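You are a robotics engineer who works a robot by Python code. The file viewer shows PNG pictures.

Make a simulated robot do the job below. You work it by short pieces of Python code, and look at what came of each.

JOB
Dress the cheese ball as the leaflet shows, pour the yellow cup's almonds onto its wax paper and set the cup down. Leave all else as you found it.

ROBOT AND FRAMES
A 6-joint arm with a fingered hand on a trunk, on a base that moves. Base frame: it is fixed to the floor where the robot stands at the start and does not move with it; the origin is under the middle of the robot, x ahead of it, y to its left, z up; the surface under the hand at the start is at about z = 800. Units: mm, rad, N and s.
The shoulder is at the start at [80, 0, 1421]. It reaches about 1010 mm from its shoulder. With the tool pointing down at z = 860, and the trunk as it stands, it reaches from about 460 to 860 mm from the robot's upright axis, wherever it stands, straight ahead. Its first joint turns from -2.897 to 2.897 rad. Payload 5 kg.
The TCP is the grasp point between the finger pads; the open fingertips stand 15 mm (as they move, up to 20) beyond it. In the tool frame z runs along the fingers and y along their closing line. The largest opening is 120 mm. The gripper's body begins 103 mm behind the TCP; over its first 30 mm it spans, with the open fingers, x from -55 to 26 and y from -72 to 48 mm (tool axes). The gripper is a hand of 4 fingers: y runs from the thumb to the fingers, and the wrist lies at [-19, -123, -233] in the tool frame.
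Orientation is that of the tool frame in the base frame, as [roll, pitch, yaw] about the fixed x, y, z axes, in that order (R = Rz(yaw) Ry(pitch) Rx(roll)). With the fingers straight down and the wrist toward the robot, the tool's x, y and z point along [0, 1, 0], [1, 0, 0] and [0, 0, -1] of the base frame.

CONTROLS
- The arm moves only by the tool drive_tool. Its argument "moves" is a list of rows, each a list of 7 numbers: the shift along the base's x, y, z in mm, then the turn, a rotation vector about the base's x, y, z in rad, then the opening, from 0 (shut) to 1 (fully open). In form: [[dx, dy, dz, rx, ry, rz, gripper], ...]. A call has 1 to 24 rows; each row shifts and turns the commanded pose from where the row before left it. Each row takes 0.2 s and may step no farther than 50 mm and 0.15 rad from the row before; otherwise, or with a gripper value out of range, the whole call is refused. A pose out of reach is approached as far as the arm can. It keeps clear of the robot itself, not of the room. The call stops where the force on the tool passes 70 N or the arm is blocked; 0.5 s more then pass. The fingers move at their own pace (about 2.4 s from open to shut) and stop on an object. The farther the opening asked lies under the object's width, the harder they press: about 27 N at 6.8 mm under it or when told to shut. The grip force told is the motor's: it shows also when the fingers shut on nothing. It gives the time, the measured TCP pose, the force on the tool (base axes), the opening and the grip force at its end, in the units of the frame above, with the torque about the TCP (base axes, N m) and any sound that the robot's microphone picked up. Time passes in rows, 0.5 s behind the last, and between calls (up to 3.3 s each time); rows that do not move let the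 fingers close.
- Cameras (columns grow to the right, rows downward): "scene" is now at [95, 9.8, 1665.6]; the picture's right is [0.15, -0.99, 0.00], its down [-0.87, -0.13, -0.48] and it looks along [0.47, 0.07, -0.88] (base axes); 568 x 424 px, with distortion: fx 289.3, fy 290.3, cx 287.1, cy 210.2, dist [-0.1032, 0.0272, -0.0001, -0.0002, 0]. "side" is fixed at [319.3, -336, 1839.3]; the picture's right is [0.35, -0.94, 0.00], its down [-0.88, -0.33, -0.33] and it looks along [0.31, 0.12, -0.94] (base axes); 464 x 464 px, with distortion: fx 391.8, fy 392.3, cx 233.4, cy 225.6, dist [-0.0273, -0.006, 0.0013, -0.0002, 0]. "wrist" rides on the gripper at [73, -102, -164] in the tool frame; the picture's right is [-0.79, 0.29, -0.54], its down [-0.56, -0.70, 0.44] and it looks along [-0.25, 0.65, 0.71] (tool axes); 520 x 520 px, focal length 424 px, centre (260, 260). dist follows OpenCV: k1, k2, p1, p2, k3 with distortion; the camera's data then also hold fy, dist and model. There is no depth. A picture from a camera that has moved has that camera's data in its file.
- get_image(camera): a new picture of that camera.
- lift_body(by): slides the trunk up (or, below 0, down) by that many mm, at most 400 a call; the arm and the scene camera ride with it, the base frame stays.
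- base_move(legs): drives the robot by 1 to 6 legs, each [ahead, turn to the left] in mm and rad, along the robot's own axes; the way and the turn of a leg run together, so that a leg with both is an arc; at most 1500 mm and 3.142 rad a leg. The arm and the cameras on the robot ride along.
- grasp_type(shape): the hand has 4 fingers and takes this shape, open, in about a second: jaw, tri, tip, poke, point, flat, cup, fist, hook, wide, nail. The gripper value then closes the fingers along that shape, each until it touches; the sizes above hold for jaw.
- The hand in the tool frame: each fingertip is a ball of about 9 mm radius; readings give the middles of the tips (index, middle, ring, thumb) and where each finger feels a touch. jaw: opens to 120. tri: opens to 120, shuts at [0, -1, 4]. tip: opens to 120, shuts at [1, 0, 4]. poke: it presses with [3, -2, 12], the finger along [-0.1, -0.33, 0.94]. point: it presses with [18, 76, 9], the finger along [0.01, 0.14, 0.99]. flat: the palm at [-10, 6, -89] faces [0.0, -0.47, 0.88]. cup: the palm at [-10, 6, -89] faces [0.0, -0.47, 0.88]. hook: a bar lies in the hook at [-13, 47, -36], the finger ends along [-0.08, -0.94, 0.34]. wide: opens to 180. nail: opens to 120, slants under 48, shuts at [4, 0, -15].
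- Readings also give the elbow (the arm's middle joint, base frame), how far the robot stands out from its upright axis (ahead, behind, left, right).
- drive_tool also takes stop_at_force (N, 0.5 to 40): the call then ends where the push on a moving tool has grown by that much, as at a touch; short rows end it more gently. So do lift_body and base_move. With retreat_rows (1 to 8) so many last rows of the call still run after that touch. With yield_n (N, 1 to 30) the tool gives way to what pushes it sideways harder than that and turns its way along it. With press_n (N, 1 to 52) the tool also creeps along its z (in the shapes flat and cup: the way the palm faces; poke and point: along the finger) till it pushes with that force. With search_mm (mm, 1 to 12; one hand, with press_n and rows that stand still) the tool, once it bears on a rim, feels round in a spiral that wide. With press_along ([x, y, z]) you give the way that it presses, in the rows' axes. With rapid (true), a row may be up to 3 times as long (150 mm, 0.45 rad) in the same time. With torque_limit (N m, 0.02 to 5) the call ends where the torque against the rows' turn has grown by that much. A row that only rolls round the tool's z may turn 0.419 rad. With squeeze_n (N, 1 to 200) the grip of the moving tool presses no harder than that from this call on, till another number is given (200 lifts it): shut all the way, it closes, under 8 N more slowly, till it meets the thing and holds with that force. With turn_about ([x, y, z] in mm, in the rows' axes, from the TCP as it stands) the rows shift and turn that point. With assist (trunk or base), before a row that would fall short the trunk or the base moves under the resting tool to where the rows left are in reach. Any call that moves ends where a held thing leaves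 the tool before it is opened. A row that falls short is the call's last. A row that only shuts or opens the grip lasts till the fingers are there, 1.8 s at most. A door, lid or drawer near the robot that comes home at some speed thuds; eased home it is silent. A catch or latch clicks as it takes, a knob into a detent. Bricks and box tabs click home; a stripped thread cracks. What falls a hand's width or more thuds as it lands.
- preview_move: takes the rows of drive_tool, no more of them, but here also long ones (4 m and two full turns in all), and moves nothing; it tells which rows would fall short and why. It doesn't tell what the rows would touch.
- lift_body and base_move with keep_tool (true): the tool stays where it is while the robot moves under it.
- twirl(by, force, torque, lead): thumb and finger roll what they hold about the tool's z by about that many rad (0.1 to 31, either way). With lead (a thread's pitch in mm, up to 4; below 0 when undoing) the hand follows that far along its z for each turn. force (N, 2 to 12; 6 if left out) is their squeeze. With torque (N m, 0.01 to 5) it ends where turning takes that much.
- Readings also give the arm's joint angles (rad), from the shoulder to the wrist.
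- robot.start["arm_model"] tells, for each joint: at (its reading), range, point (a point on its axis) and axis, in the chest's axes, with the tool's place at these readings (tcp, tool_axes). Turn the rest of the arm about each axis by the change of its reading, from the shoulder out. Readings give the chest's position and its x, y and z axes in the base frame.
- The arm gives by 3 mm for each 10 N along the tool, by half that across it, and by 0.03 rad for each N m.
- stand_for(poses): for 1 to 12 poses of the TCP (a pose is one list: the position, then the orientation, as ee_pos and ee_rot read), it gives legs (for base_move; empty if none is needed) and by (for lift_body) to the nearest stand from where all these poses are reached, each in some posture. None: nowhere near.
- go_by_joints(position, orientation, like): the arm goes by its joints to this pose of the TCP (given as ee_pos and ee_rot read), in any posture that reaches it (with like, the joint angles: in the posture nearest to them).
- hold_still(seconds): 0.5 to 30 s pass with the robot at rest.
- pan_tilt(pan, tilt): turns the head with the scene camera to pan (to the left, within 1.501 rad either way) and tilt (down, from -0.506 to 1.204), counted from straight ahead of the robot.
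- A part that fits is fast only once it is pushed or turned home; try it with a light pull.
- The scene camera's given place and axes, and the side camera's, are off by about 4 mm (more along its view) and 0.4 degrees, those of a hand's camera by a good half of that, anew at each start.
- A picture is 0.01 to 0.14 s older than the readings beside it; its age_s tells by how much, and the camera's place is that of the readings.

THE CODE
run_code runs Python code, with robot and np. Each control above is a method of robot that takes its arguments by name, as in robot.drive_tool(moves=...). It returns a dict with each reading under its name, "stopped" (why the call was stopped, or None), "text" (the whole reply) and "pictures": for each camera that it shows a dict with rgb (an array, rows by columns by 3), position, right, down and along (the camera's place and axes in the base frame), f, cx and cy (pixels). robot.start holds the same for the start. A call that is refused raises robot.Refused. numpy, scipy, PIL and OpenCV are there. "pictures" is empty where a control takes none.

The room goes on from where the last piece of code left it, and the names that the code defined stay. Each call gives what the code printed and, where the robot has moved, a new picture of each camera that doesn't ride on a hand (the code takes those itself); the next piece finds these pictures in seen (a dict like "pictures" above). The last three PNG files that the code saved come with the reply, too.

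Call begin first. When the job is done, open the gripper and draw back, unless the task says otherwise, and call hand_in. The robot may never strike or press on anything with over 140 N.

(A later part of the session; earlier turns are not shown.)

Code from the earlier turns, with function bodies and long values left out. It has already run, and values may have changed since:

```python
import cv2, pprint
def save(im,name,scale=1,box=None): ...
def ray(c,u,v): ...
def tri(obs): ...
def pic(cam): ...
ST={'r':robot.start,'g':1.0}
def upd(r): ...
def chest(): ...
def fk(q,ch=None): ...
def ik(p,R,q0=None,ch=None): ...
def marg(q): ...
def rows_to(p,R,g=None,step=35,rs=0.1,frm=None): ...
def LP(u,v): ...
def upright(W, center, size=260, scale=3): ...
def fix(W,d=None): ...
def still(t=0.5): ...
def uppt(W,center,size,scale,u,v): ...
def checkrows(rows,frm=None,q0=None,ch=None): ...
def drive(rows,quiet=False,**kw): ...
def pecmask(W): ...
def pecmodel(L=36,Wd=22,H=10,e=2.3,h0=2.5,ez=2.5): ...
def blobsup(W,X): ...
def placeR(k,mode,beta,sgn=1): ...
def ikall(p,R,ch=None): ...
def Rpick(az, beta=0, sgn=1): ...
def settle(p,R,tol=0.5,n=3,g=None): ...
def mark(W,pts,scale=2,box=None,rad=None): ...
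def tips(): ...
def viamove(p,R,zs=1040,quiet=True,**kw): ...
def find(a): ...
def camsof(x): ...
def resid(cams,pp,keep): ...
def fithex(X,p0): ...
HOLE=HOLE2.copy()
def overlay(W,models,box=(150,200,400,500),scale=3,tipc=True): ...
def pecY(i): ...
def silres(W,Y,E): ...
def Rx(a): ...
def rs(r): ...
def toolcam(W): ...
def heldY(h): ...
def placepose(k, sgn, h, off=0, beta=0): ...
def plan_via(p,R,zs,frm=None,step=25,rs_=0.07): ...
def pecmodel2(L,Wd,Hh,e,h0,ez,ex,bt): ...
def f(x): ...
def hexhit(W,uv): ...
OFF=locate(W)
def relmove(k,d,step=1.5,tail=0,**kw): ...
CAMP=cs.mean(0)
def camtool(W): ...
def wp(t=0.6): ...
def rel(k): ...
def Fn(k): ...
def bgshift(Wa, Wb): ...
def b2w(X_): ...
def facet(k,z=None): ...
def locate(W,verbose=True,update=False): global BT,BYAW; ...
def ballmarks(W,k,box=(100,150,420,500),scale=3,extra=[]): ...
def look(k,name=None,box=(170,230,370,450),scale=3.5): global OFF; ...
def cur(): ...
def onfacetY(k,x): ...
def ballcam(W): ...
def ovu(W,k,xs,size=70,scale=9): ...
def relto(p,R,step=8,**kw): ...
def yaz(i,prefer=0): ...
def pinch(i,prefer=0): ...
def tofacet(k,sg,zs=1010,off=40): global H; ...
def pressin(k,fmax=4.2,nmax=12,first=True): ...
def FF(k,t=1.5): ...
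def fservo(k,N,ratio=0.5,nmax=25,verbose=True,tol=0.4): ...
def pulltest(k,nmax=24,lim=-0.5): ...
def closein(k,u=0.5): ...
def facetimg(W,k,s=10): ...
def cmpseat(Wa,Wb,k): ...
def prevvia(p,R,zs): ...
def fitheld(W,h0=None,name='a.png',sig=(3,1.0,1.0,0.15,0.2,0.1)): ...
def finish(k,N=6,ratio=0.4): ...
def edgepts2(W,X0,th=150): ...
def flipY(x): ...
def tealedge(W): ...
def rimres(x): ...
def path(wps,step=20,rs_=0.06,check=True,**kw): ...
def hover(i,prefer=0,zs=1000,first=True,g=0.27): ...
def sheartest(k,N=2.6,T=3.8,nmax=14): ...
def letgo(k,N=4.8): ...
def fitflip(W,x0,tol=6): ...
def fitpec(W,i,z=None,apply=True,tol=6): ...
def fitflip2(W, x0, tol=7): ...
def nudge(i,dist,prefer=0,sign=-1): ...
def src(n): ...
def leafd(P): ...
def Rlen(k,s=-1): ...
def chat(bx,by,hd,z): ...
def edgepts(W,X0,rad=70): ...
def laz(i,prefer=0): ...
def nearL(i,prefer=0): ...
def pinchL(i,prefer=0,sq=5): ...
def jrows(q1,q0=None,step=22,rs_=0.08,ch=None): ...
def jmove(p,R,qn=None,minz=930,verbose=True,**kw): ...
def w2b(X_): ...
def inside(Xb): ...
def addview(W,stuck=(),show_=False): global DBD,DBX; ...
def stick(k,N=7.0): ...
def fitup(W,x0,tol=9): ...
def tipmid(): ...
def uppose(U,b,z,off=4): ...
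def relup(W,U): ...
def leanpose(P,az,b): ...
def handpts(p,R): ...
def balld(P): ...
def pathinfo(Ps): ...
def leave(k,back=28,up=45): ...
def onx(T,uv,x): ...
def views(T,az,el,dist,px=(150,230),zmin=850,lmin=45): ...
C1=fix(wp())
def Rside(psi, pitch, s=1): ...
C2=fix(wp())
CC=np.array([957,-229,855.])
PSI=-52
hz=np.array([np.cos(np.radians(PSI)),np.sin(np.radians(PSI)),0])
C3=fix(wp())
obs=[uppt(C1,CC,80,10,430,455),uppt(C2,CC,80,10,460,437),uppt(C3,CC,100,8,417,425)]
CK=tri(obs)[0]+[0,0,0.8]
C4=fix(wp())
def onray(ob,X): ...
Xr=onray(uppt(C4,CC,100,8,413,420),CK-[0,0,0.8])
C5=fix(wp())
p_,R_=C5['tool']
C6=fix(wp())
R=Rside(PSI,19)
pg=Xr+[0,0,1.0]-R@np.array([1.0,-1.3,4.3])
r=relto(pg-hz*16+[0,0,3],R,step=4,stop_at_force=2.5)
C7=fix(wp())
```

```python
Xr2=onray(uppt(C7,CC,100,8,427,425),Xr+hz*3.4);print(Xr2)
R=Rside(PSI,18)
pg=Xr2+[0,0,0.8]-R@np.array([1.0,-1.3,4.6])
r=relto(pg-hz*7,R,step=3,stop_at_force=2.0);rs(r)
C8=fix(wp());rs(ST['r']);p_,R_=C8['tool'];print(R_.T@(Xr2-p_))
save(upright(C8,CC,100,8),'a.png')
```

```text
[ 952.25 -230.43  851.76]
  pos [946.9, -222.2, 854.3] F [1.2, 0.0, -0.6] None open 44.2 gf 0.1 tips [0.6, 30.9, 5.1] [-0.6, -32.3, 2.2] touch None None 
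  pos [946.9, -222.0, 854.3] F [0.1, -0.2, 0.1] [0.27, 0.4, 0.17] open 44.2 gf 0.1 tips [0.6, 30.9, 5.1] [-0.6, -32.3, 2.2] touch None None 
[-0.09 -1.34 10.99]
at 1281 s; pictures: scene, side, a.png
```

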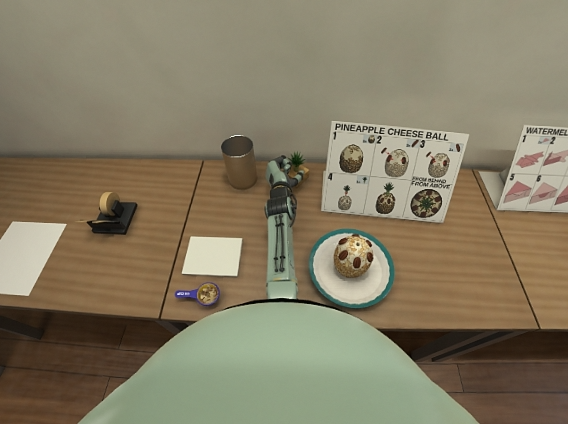

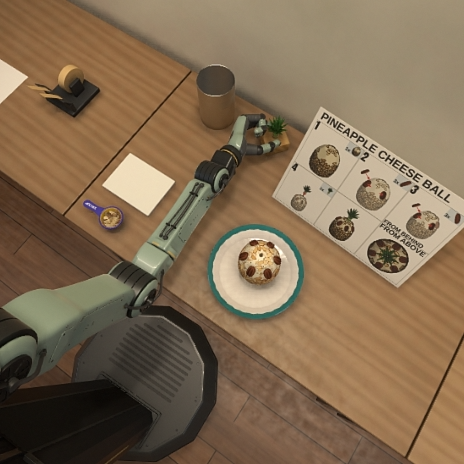

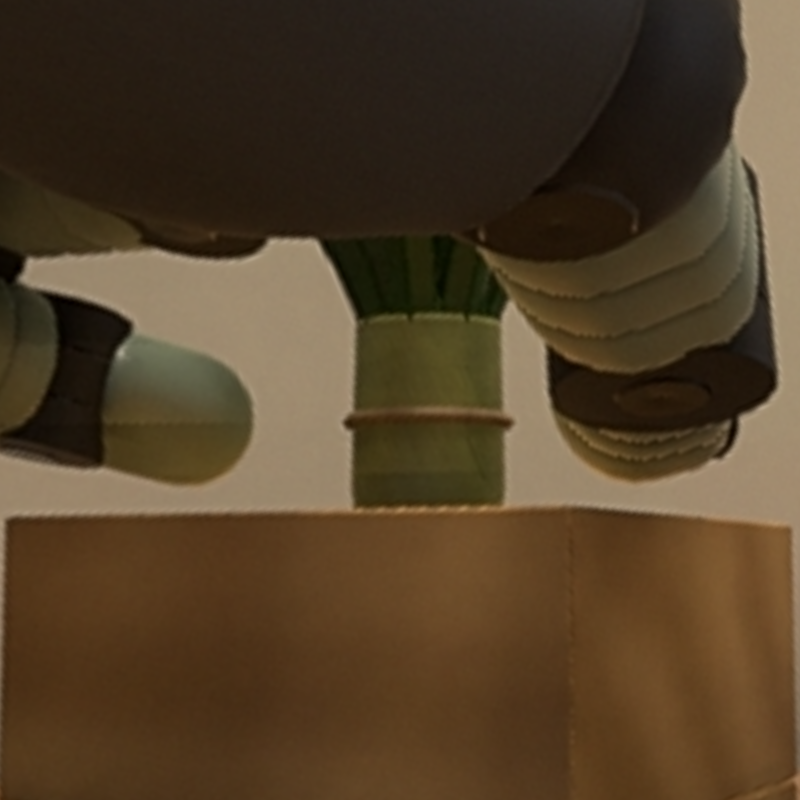

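```python
r=drive([[0,0,0,0,0,0,0.24]],True);rs(r)
for i in range(4):
    r=drive([[*map(float,hz*1.55),0,0,0,ST['g']]],True);rs(r)
    if r.get('touch'): break
C9=fix(wp());rs(ST['r']);p_,R_=C9['tool'];print(R_.T@(Xr2-p_))
save(upright(C9,CC,100,8),'a.png');save(mark(C9,[Xr2,*tips()[[0,3]]],3,(130,230,400,500),9),'w.png')
```

```text
pos [946.9, -221.9, 854.2] F [-0.8, 0.2, 0.4] [0.08, -0.3, -0.07] open 27.5 gf 0.2 tips [0.7, 23.1, 4.6] [-0.8, -24.8, 3.0] touch None None 
  pos [947.8, -224.0, 854.5] F [0.6, -0.3, 0.8] None open 30.1 gf 0.1 tips [0.7, 23.1, 4.6] [-0.8, -24.8, 3.0] touch None None 
  pos [950.1, -224.4, 855.2] F [0.1, 0.7, 0.2] None open 30.1 gf 0.1 tips [0.7, 23.1, 4.6] [-0.8, -24.8, 3.0] touch None None 
  pos [949.8, -226.2, 853.5] F [0.3, 0.1, 1.2] None open 30.1 gf 0.1 tips [0.7, 23.1, 4.6] [-0.8, -24.8, 3.0] touch [None, None, [-32.5, -0.8, -36.3], None] None 
  pos [949.7, -226.0, 853.4] F [0.0, 0.1, -0.5] [-0.34, -0.14, 0.39] open 30.1 gf 0.1 tips [0.7, 23.1, 4.6] [-0.8, -24.8, 3.0] touch [None, None, [-30.7, -0.3, -36.2], None] None 
[ 1.13 -2.41  7.23]
at 1284 s; pictures: scene, side, a.png, w.png
```

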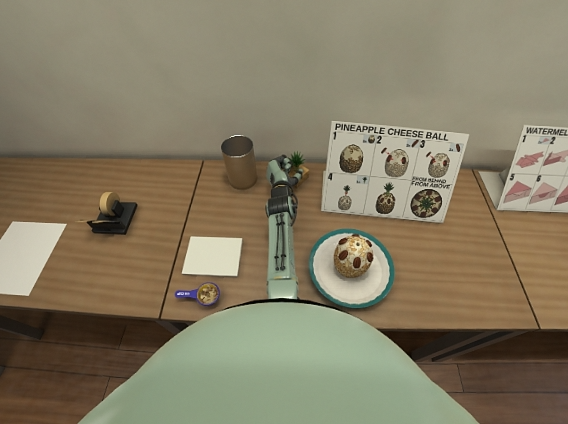

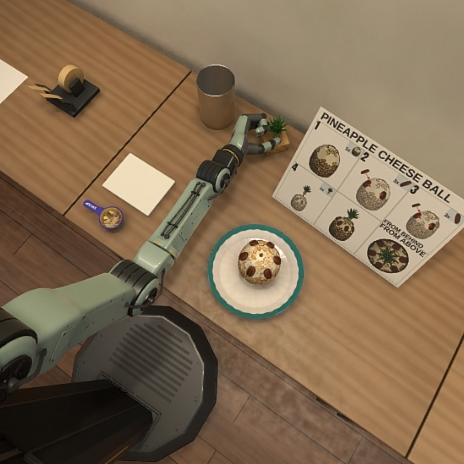

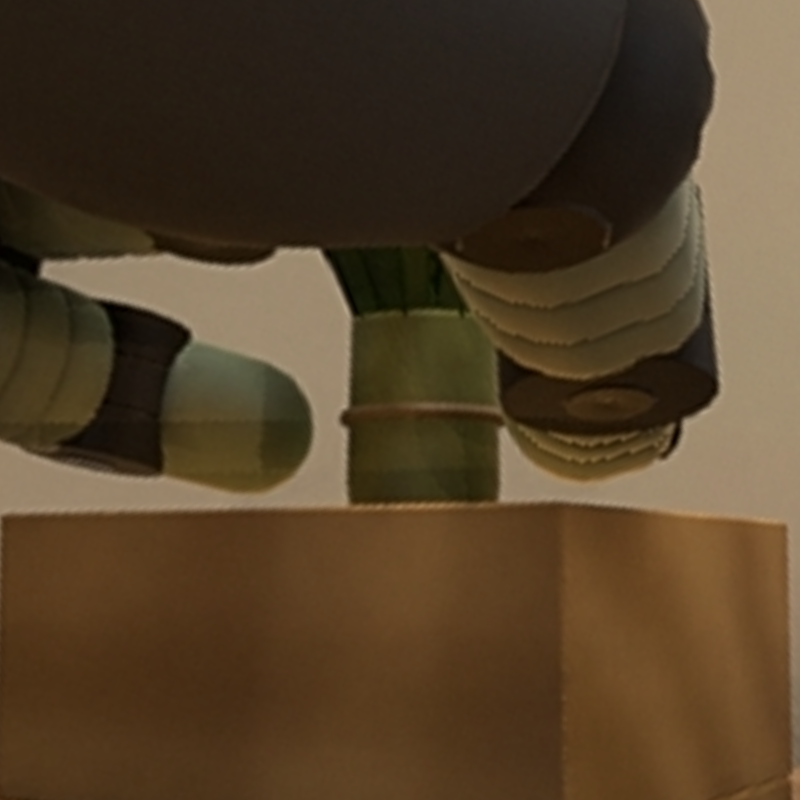

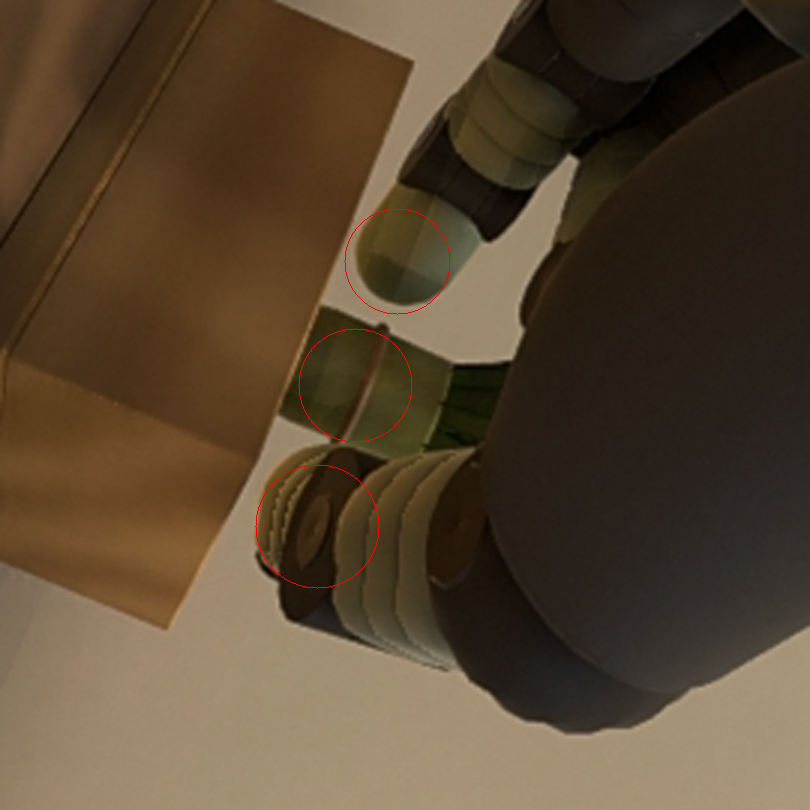

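```python
r=drive([[*map(float,hz*0.4+[0,0,0.15]),0,0,0,0.0]]*3+[[0,0,0,0,0,0,0.0]]*4,True,squeeze_n=8);rs(r)
C10=fix(wp());rs(ST['r']);p_,R_=C10['tool'];print(R_.T@(Xr2-p_),ST['r']['fingertips'])
save(upright(C10,CC,100,8),'a.png')
save(pic('side')['rgb'],'c.png',7,(220,100,310,180))
```

```text
pos [950.5, -226.8, 855.4] F [-0.4, 0.2, -1.9] [-0.32, 0.37, -0.05] open 14.0 gf 8.2 tips [2.0, 13.9, 5.0] [0.1, -17.9, 3.3] touch [[1.3, 6.5, 6.2], None, None, [-0.3, -11.1, 4.8]] None 
  pos [950.5, -226.8, 855.4] F [1.0, 0.5, 0.0] [0.24, 0.6, -0.22] open 14.0 gf 7.9 tips [2.0, 13.9, 5.0] [0.1, -17.9, 3.3] touch [[2.0, 6.4, 5.7], None, None, [0.3, -11.0, 4.2]] None 
[2.59 0.21 6.67] [[2.0, 13.9, 5.0], [-10.7, -3.1, -68.5], [-33.5, -4.9, -76.6], [0.1, -17.9, 3.3]]
at 1287 s; pictures: scene, side, a.png, c.png
```

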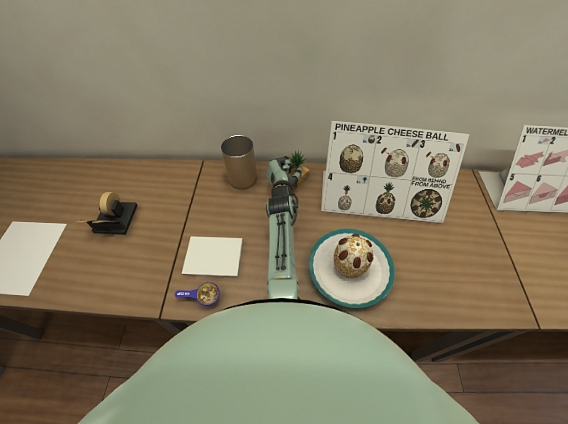

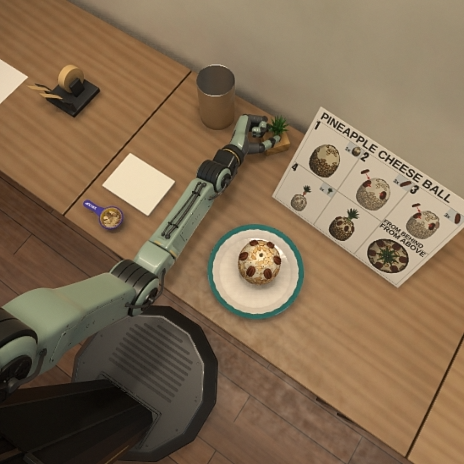

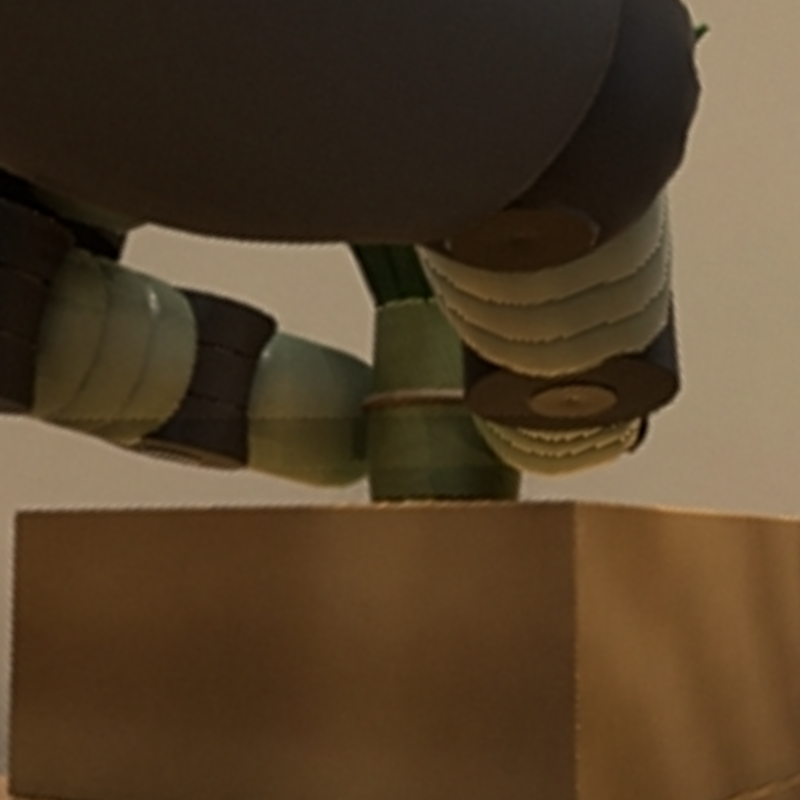

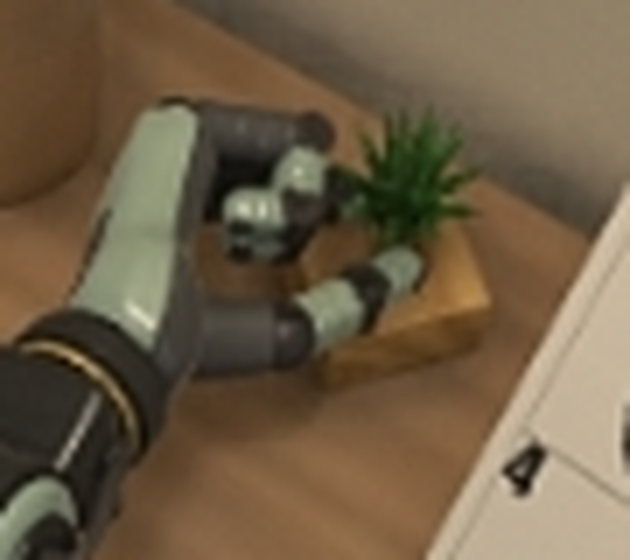

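```python
r=drive([[0,0,1.5,0,0,0,0.0]]*7,True,stop_at_force=4);rs(r)
C11=fix(wp(1.0));rs(ST['r'])
save(upright(C11,CC,100,8),'a.png')
```

```text
pos [950.9, -225.4, 865.8] F [-0.3, 0.3, 0.6] None open 14.0 gf 7.6 tips [2.0, 13.9, 5.0] [0.1, -17.9, 3.3] touch [[1.8, 6.5, 6.1], None, None, [-0.1, -10.4, 4.2]] None 
  pos [950.9, -225.4, 865.7] F [0.4, 0.3, -0.1] [0.07, 0.34, -0.25] open 14.0 gf 8.0 tips [2.0, 13.9, 5.0] [0.1, -17.9, 3.3] touch [[1.8, 7.7, 6.5], None, None, [-0.4, -11.2, 3.1]] None
at 1290 s; pictures: scene, side, a.png
```

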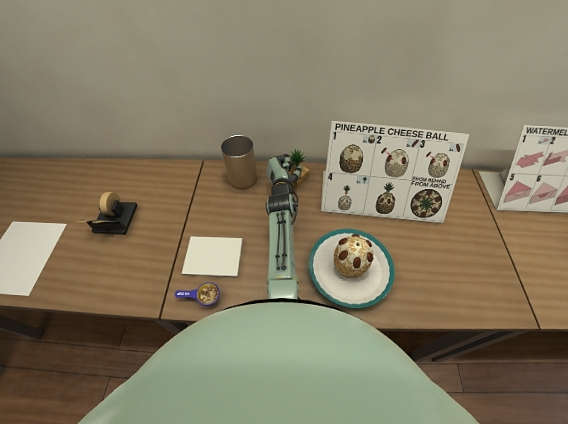

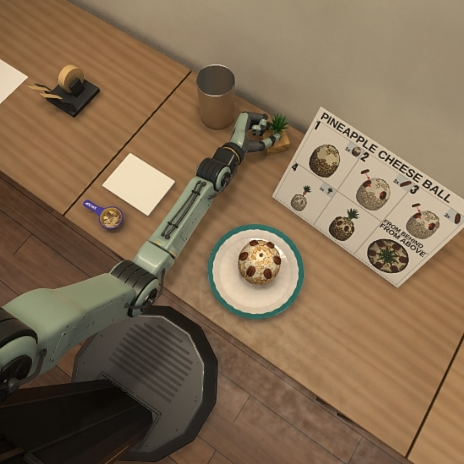

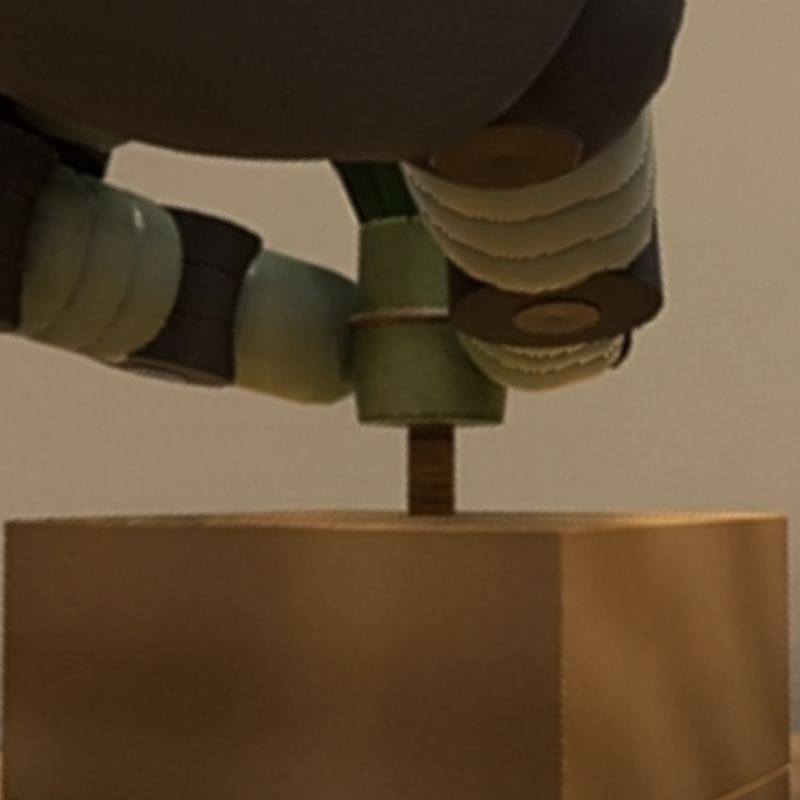

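```python
r=drive([[0,0,3,0,0,0,0.0]]*14,True,stop_at_force=4);rs(r)
C12=fix(wp(1.0));rs(ST['r'])
p_,R_=C12['tool'];PK=p_+R_@np.array([1,-2,6.5]);print(PK)
save(upright(C12,PK-[0,0,25],100,8),'a.png');save(C12['rgb'],'w.png',2)
```

```text
pos [949.6, -226.1, 908.3] F [-0.1, 0.1, 0.1] None open 16.1 gf 8.4 tips [1.8, 13.4, 4.2] [-0.5, -18.8, 2.5] touch [[2.1, 7.5, 5.4], None, None, [-0.1, -10.2, 4.3]] None 
  pos [949.7, -226.1, 908.3] F [-0.1, -0.5, -0.3] [0.22, 0.18, 0.15] open 15.9 gf 7.7 tips [1.8, 13.4, 4.2] [-0.5, -18.8, 2.5] touch [[2.3, 7.2, 4.6], None, None, [0.4, -11.1, 3.8]] None 
[ 952.21 -231.68  904.93]
at 1294 s; pictures: scene, side, a.png, w.png
```

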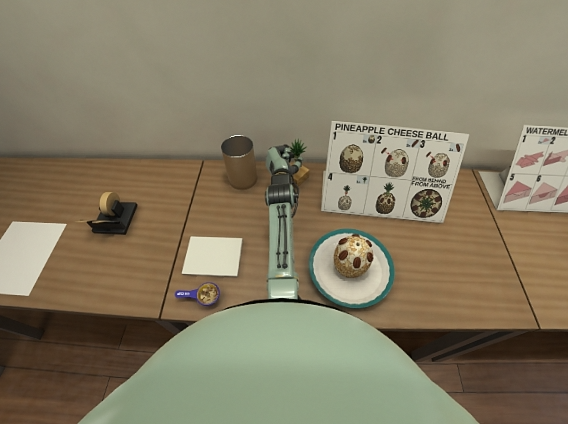

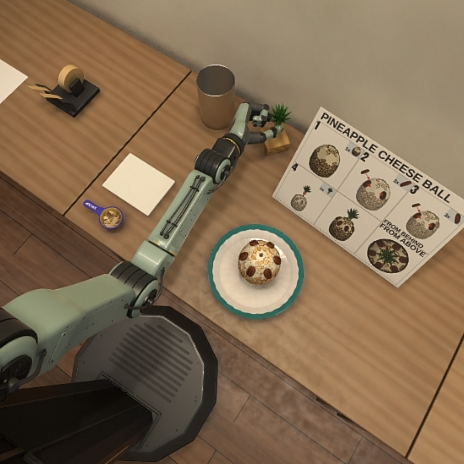

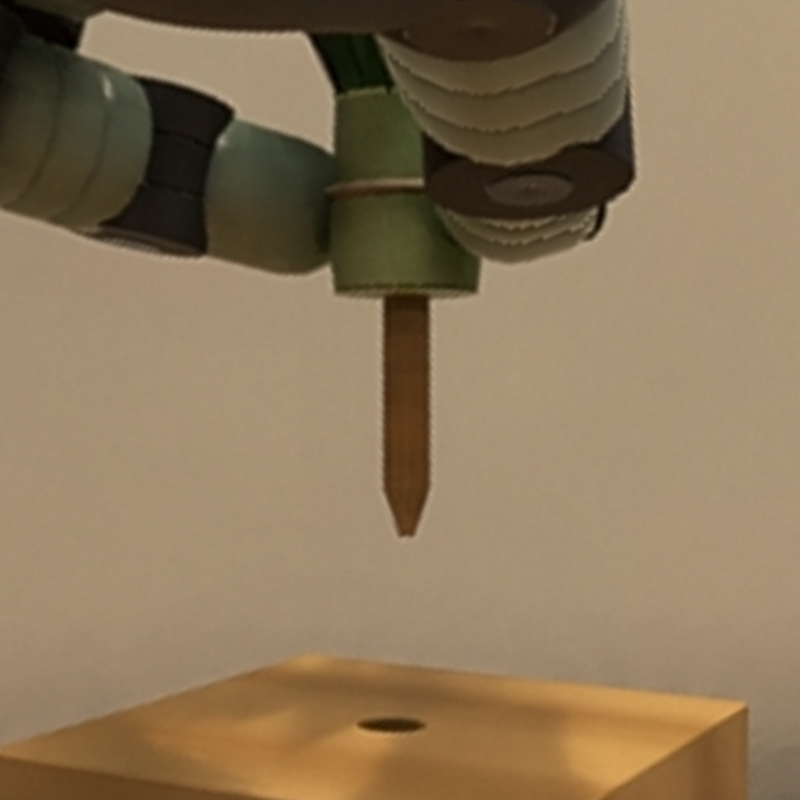

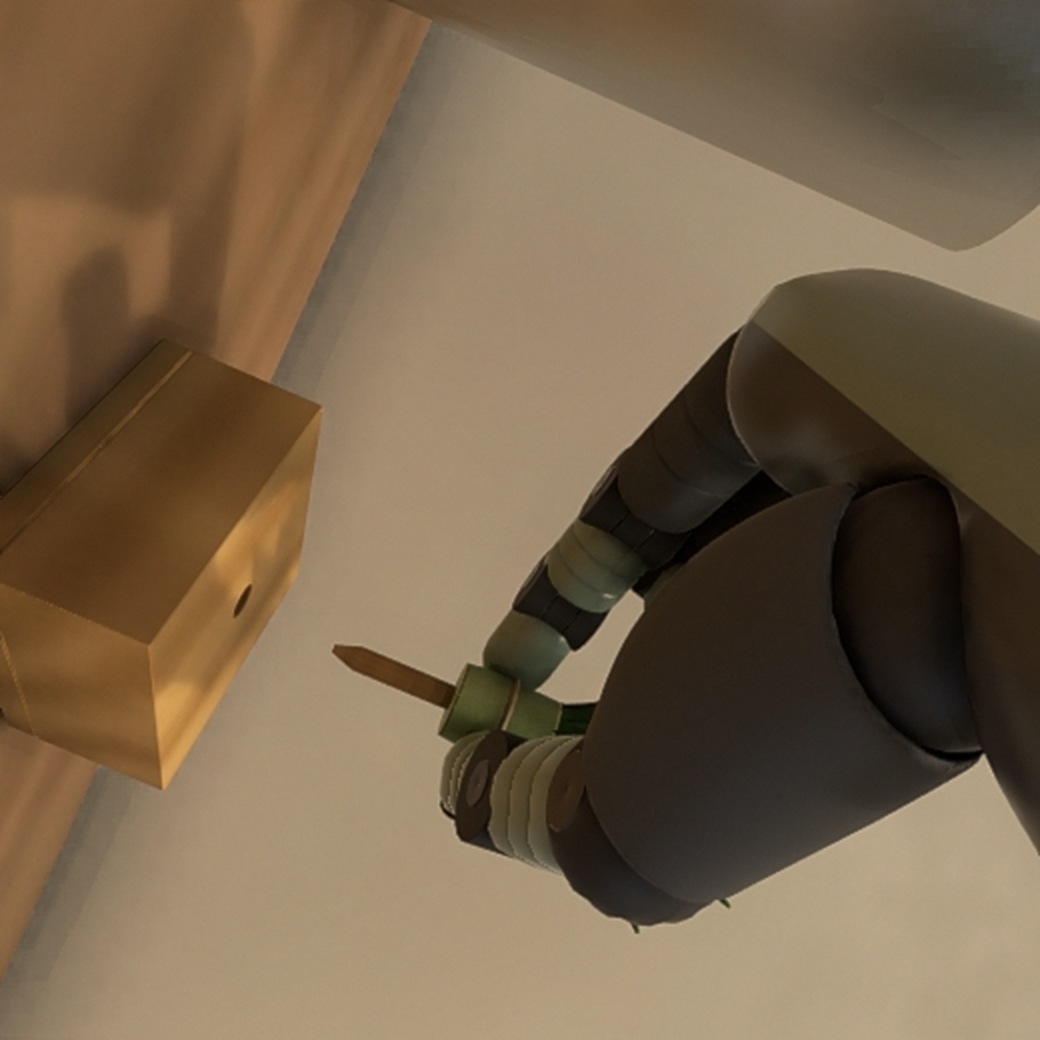

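```python
T=toolcam(C12)
def ptool(W,ob,guess):
    X=onray(ob,guess);p_,R_=W['tool'];return R_.T@(X-p_)
cen=PK-[0,0,25]
TIP=ptool(C12,uppt(C12,cen,100,8,405,536),PK-[0,0,42]);COL=ptool(C12,uppt(C12,cen,100,8,406,293),PK-[0,0,12])
print('tip',TIP,'collar',COL,np.linalg.norm(TIP-COL), C12['tool'][1]@(TIP-COL))
R=Rside(PSI,18);p,_=cur()
r=path([(p+[0,0,40],R),([840,-130,960.],R)],step=15);rs(r)
r=upd(robot.lift_body(by=130));print(chest()[0],r['ee_pos']);rs(r)
hole=b2w(HOLE)
for psi in (-110,-120,-130):
    R2=Rside(psi,18)
    for h_ in (25,-30):
        p2=hole+[0,0,h_]-R2@TIP;q,e=ik(p2,R2,[-0.1,-0.1,0,1.7,-1.2,-1.3,0.1]);print(psi,h_,q,round(e,1),round(marg(q),2),fk(q)[2][3].round(),leafd(handpts(p2,R2)).min().round(),(p2+R2@CAMP).round())
```

```text
tip [40.98 -2.71 19.61] collar [12.01 -2.71 10.38] 30.40861901765477 [  0.05   0.11 -30.41]
  pos [840.8, -130.7, 961.9] F [-0.6, 0.4, 0.2] None open 16.7 gf 8.2 tips [1.8, 13.4, 4.2] [1.2, -18.8, 2.4] touch [[1.1, 7.1, 4.9], None, None, [0.8, -10.5, 4.0]] None 
[ 141.6  -29.1 1494.6] [840.0, -130.6, 1089.8]
  pos [840.0, -130.6, 1089.8] F [0.4, 0.2, -0.5] None open 16.7 gf 8.2 tips [1.8, 13.4, 4.2] [1.2, -18.8, 2.4] touch [[1.6, 6.7, 4.8], None, None, [1.3, -11.1, 3.9]] None 
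-110 25 [-0.14 -0.16  0.    1.87 -1.26 -1.24 -0.04] 0.0 0.7 [ 192.  -43. 1087.] 194.0 [ 541. -105.  984.]
-110 -30 [-0.14 -0.15  0.    1.7  -1.31 -1.2   0.12] 0.0 0.81 [ 195.  -44. 1086.] 166.0 [ 541. -105.  929.]
-120 25 [-0.15 -0.06  0.    1.76 -1.29 -1.42  0.01] 0.0 0.59 [ 236.  -46. 1086.] 188.0 [ 577. -103.  984.]
-120 -30 [-0.15 -0.05  0.    1.59 -1.32 -1.38  0.17] 0.0 0.63 [ 239.  -46. 1086.] 160.0 [ 577. -103.  929.]
-130 25 [-0.15  0.05  0.    1.64 -1.32 -1.58  0.07] 0.0 0.43 [ 279.  -48. 1090.] 182.0 [ 614. -108.  984.]
-130 -30 [-0.15  0.06  0.    1.47 -1.32 -1.54  0.22] 0.0 0.47 [ 283.  -48. 1091.] 154.0 [ 614. -108.  929.]
at 1299 s; pictures: scene, side
```

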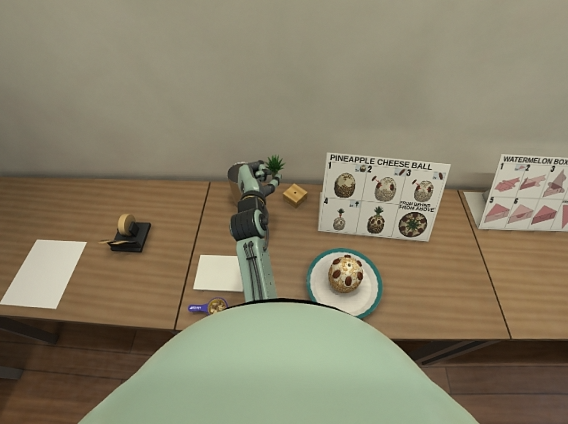

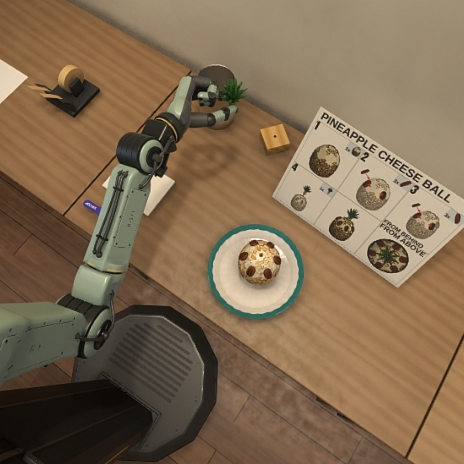

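```python
R2=Rside(-120,18);p2=hole+[0,0,35]-R2@TIP
wps=[([720,-215,1060.],Rside(-90,18)),(p2+[0,0,25],R2),(p2,R2)]
frm=cur();rows=[]
for p_,R_ in wps: rows+=rows_to(p_,R_,step=15,rs=0.06,frm=frm);frm=(np.array(p_),R_)
print(checkrows(rows))
r=path(wps,step=15,rs_=0.06);rs(r)
def lookcrown(name='a.png',size=110,sc_=8,dz=12):
    global OFF
    W=fix(wp(0.8));o=locate(W,update=True)
    if o is not None: OFF=o
    p_,R_=W['tool'];hole=b2w(HOLE)+OFF;tip=p_+R_@TIP
    print('tip-hole',tip-hole,'F',ST['r']['mean force'],'open',ST['r']['opening'],'touch',ST['r'].get('touch'))
    cen=hole+[0,0,dz];im=upright(W,cen,size,sc_).copy()
    d=cen-W['position'];d/=np.linalg.norm(d);r_=np.cross(d,[0,0,1.]);r_/=np.linalg.norm(r_);dn=np.cross(d,r_)
    def px(P):
        v=np.atleast_2d(P)-W['position'];v=v/(v@d)[:,None]*((cen-W['position'])@d);return np.c_[v@r_+size/2,v@dn+size/2]*sc_
    th=np.linspace(0,2*np.pi,30)[:,None]
    cv2.polylines(im,[np.round(px(hole+5.5*(np.cos(th)*[1,0,0]+np.sin(th)*[0,1,0]))).astype(np.int32)],True,(255,0,0),1)
    for P in (tip,p_+R_@COL): cv2.circle(im,tuple(np.round(px(P)[0]).astype(int)),3,(0,255,255),-1)
    if name: save(im,name)
    return W,cen,im
W,cen,im=lookcrown(dz=25);save(W['rgb'],'w.png',2)
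```

```text
(np.float64(5.317265099683945e-13), 0.5575152992316597, array([-0.15, -0.05,  0.  ,  1.79, -1.29, -1.43, -0.02]), np.float64(1065.784155235525))
  pos [578.1, -308.0, 1014.3] F [-1.2, 0.0, -0.8] None open 16.0 gf 7.2 tips [1.4, 13.9, 4.7] [0.8, -18.1, 3.3] touch [[2.0, 7.7, 5.7], None, None, [0.6, -9.7, 4.2]] None 
locate 60 ball [15.45 -2.25  1.41] yaw -2.24 res 0.25
tip-hole [ 1.04 -0.97 35.51] F [-0.28, -0.34, -0.09] open 15.7 touch [[2.0, 8.0, 5.5], None, None, [0.0, -10.4, 3.8]]
at 1306 s; pictures: scene, side, a.png, w.png
```

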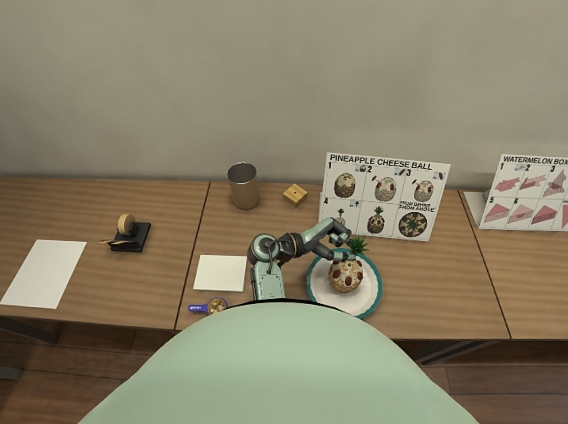

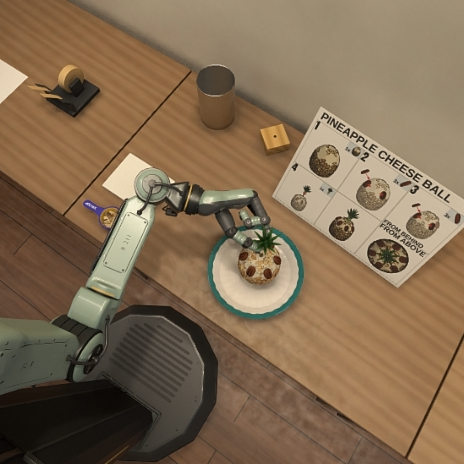

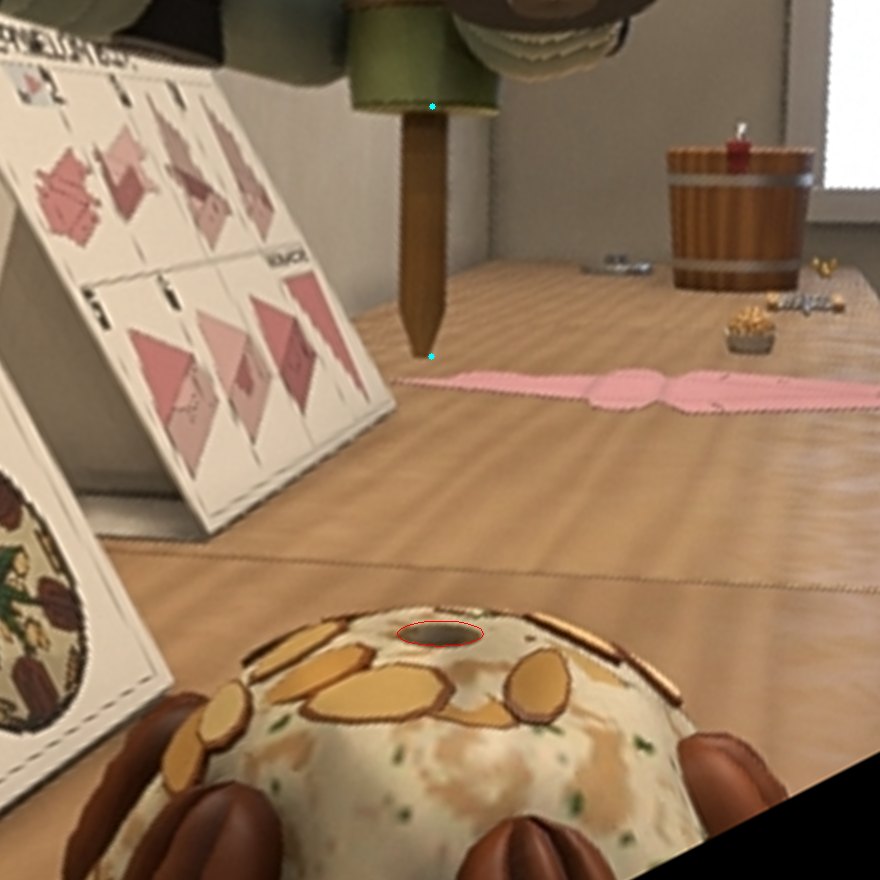

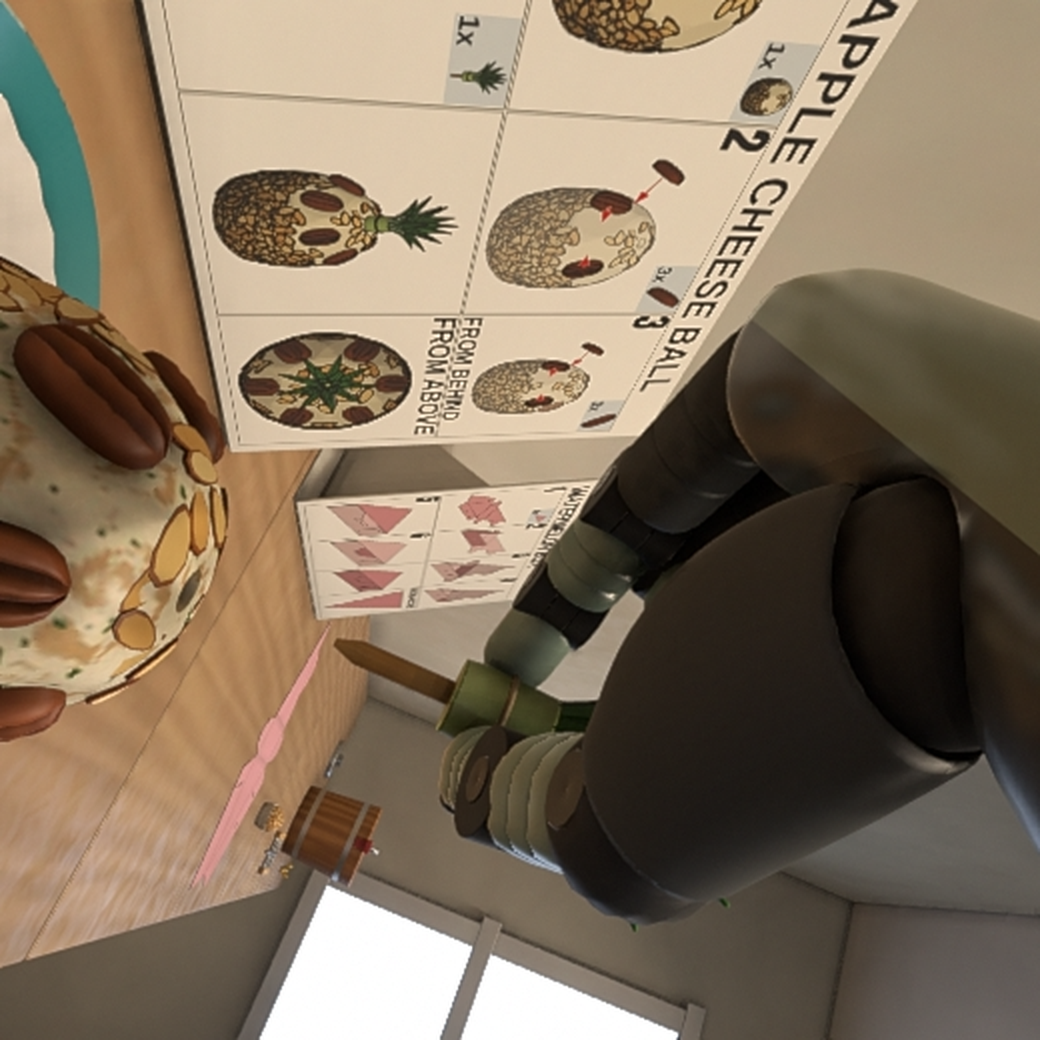

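```python
p_,R_=W['tool']
TIP=ptool(W,uppt(W,cen,110,8,422,357),p_+R_@TIP);COL=ptool(W,uppt(W,cen,110,8,425,107),p_+R_@COL);print(TIP,COL,R_@(TIP-COL))
d=b2w(HOLE)+OFF+[0,0,4]-(p_+R_@TIP);print(d)
r=drive([[*map(float,d/8),0,0,0,0.0]]*8,True,stop_at_force=2.5);rs(r)
W,cen,im=lookcrown(size=80,sc_=10,dz=15)
```

```text
[41.32 -1.7  19.12] [12.2  -1.93 10.01] [  0.43   0.34 -30.51]
[ -2.19   0.99 -31.34]
  pos [574.8, -307.8, 982.4] F [-0.1, -0.3, -0.3] None open 15.6 gf 8.0 tips [1.4, 13.9, 4.7] [-0.3, -18.0, 2.7] touch [[2.4, 6.9, 7.0], None, None, [-0.5, -10.9, 3.9]] None 
locate 61 ball [13.19 -2.7  -1.  ] yaw -3.25 res 0.38
tip-hole [ 0.34 -0.54  4.59] F [-0.22, -0.42, -0.23] open 15.6 touch [[1.5, 6.8, 6.5], None, None, [0.5, -9.5, 3.5]]
at 1309 s; pictures: scene, side, a.png
```

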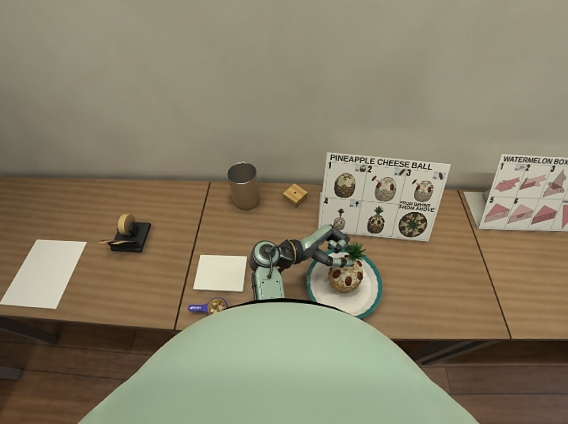

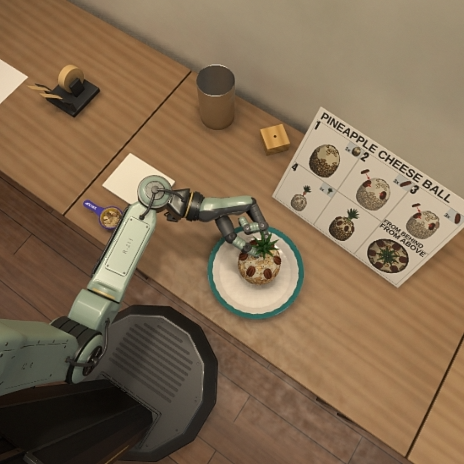

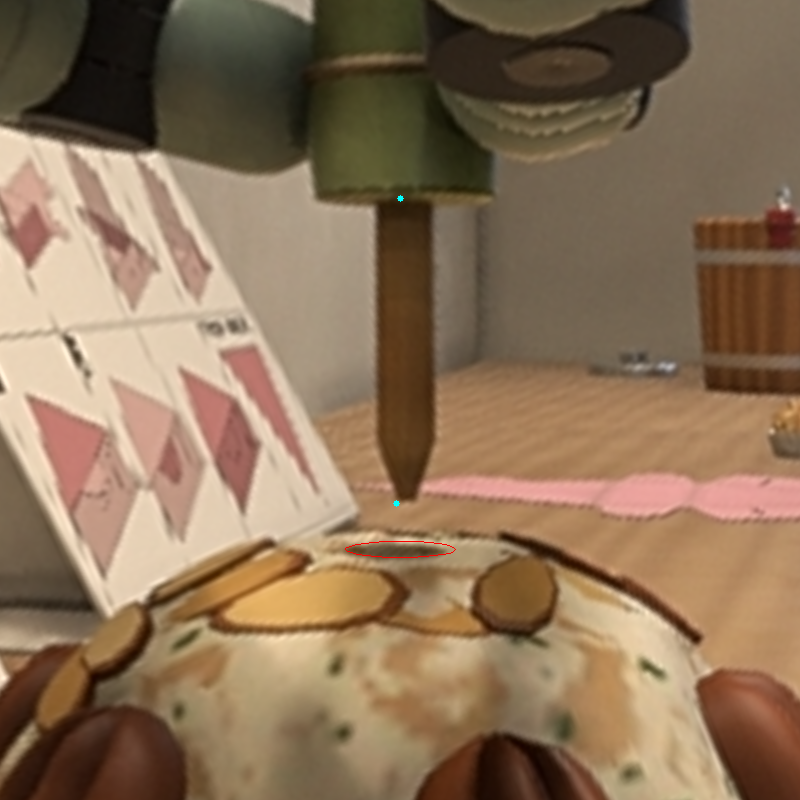

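```python
p_,R_=W['tool']
TIP=ptool(W,uppt(W,cen,80,10,406,500),p_+R_@TIP);COL=ptool(W,uppt(W,cen,80,10,404,199),p_+R_@COL)
r=drive([[0.55,0.3,-1,0,0,0,0.0]],True)
for i in range(6):
    r=drive([[0,0,-1.25,0,0,0,0.0]]*2,True,stop_at_force=2.5);F=np.array(still(0.7)['mean force']);print(i,ST['r']['ee_pos'],F,r['stopped'],r.get('sound'))
    if r['stopped'] or np.linalg.norm(F)>1.5: break
W,cen,im=lookcrown(size=80,sc_=10,dz=10)
```

```text
0 [573.8, -308.1, 979.5] [-0.03  0.01 -0.31] None None
1 [574.9, -308.1, 977.8] [-0.11  0.17 -0.07] None None
2 [576.1, -307.2, 975.5] [-0.1  -0.03 -0.12] None None
3 [575.7, -309.2, 972.1] [ 0.24 -0.34 -0.15] None None
4 [575.9, -308.3, 971.5] [ 0.35 -0.52 -0.05] None None
5 [575.6, -308.9, 968.9] [ 0.19 -0.35 -0.05] None None
locate 44 ball [14.47 -2.31 -0.1 ] yaw -3.12 res 0.39
tip-hole [  0.09  -0.92 -10.17] F [0.52, -0.56, -0.11] open 15.4 touch [[2.7, 7.5, 6.5], None, None, [1.2, -10.6, 3.7]]
at 1319 s; pictures: scene, side, a.png
```

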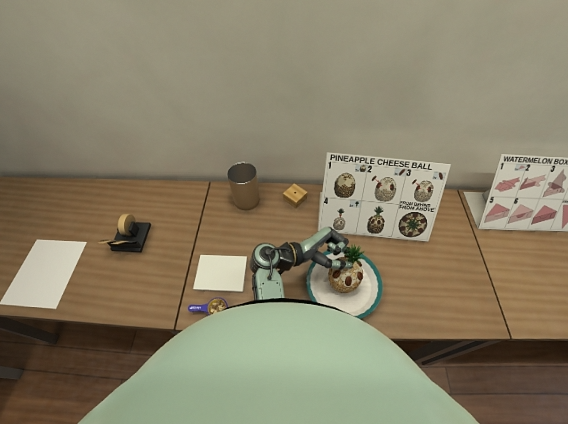

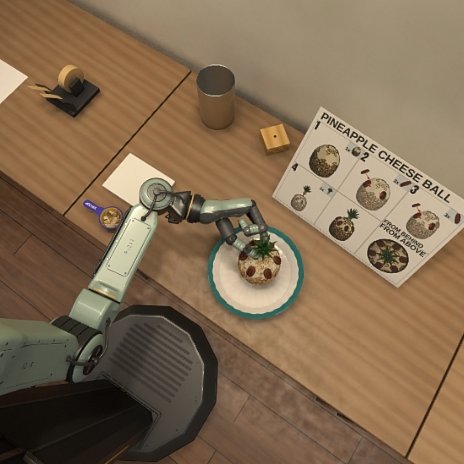

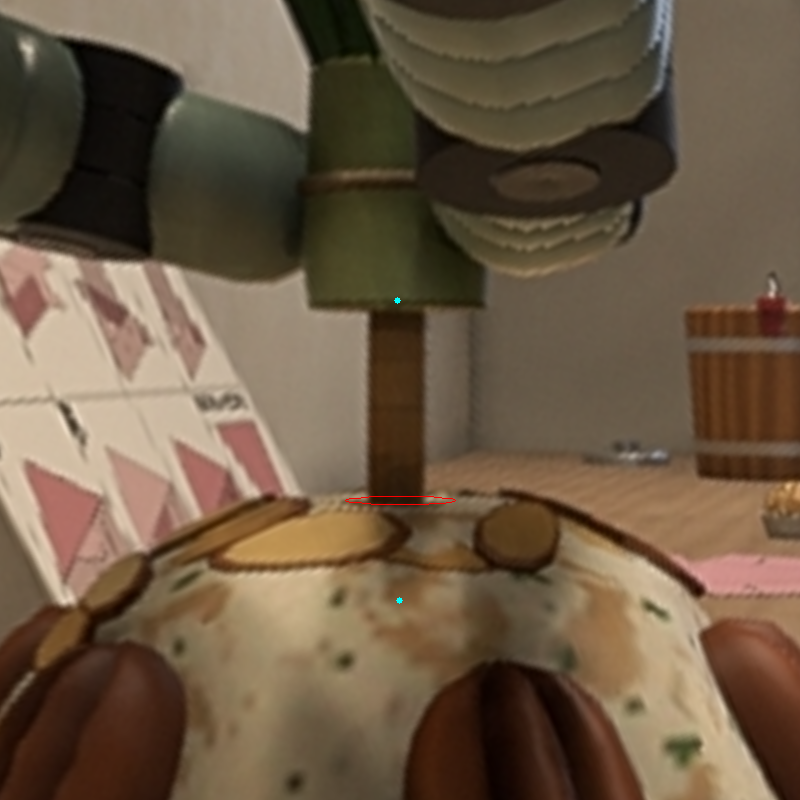

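```python
for i in range(10):
    r=drive([[0,0,-1.0,0,0,0,0.0]]*2,True,stop_at_force=3);F=np.array(still(0.8)['mean force']);print(i,ST['r']['ee_pos'],F,r['stopped'],r.get('sound'),[k for k in r if 'sound' in k or 'heard' in k])
    if r['stopped'] or np.linalg.norm(F)>2: break
W,cen,im=lookcrown(size=80,sc_=10,dz=10)
```

```text
0 [576.7, -308.4, 965.7] [ 0.36 -0.55 -0.22] None None []
1 [575.0, -307.8, 964.3] [ 0.26 -0.28 -0.1 ] None None []
2 [575.6, -307.9, 961.5] [-0.05 -0.36 -0.25] None None []
3 [575.5, -308.1, 959.7] [ 0.04 -0.4  -0.03] None None []
4 [576.3, -309.7, 957.4] [-0.09 -0.11 -0.17] None None []
5 [576.0, -308.4, 956.4] [-0.2  -0.29 -0.24] None None []
6 [574.0, -307.4, 954.3] [ 0.36 -0.25 -0.45] None None []
7 [575.3, -308.5, 952.0] [ 0.37 -0.16 -0.02] None None []
8 [575.4, -307.9, 949.7] [-0.17 -0.12 -0.5 ] None None []
9 [575.4, -308.4, 947.7] [1.11 0.41 1.77] None None ['heard']
locate 29 ball [14.05 -2.03  0.16] yaw -3.07 res 0.56
tip-hole [ -0.23  -0.78 -30.37] F [1.08, 0.23, 1.91] open 15.9 touch [[1.9, 8.3, 6.6], None, None, [-1.0, -10.1, 4.5]]
at 1335 s; pictures: scene, side, a.png
```

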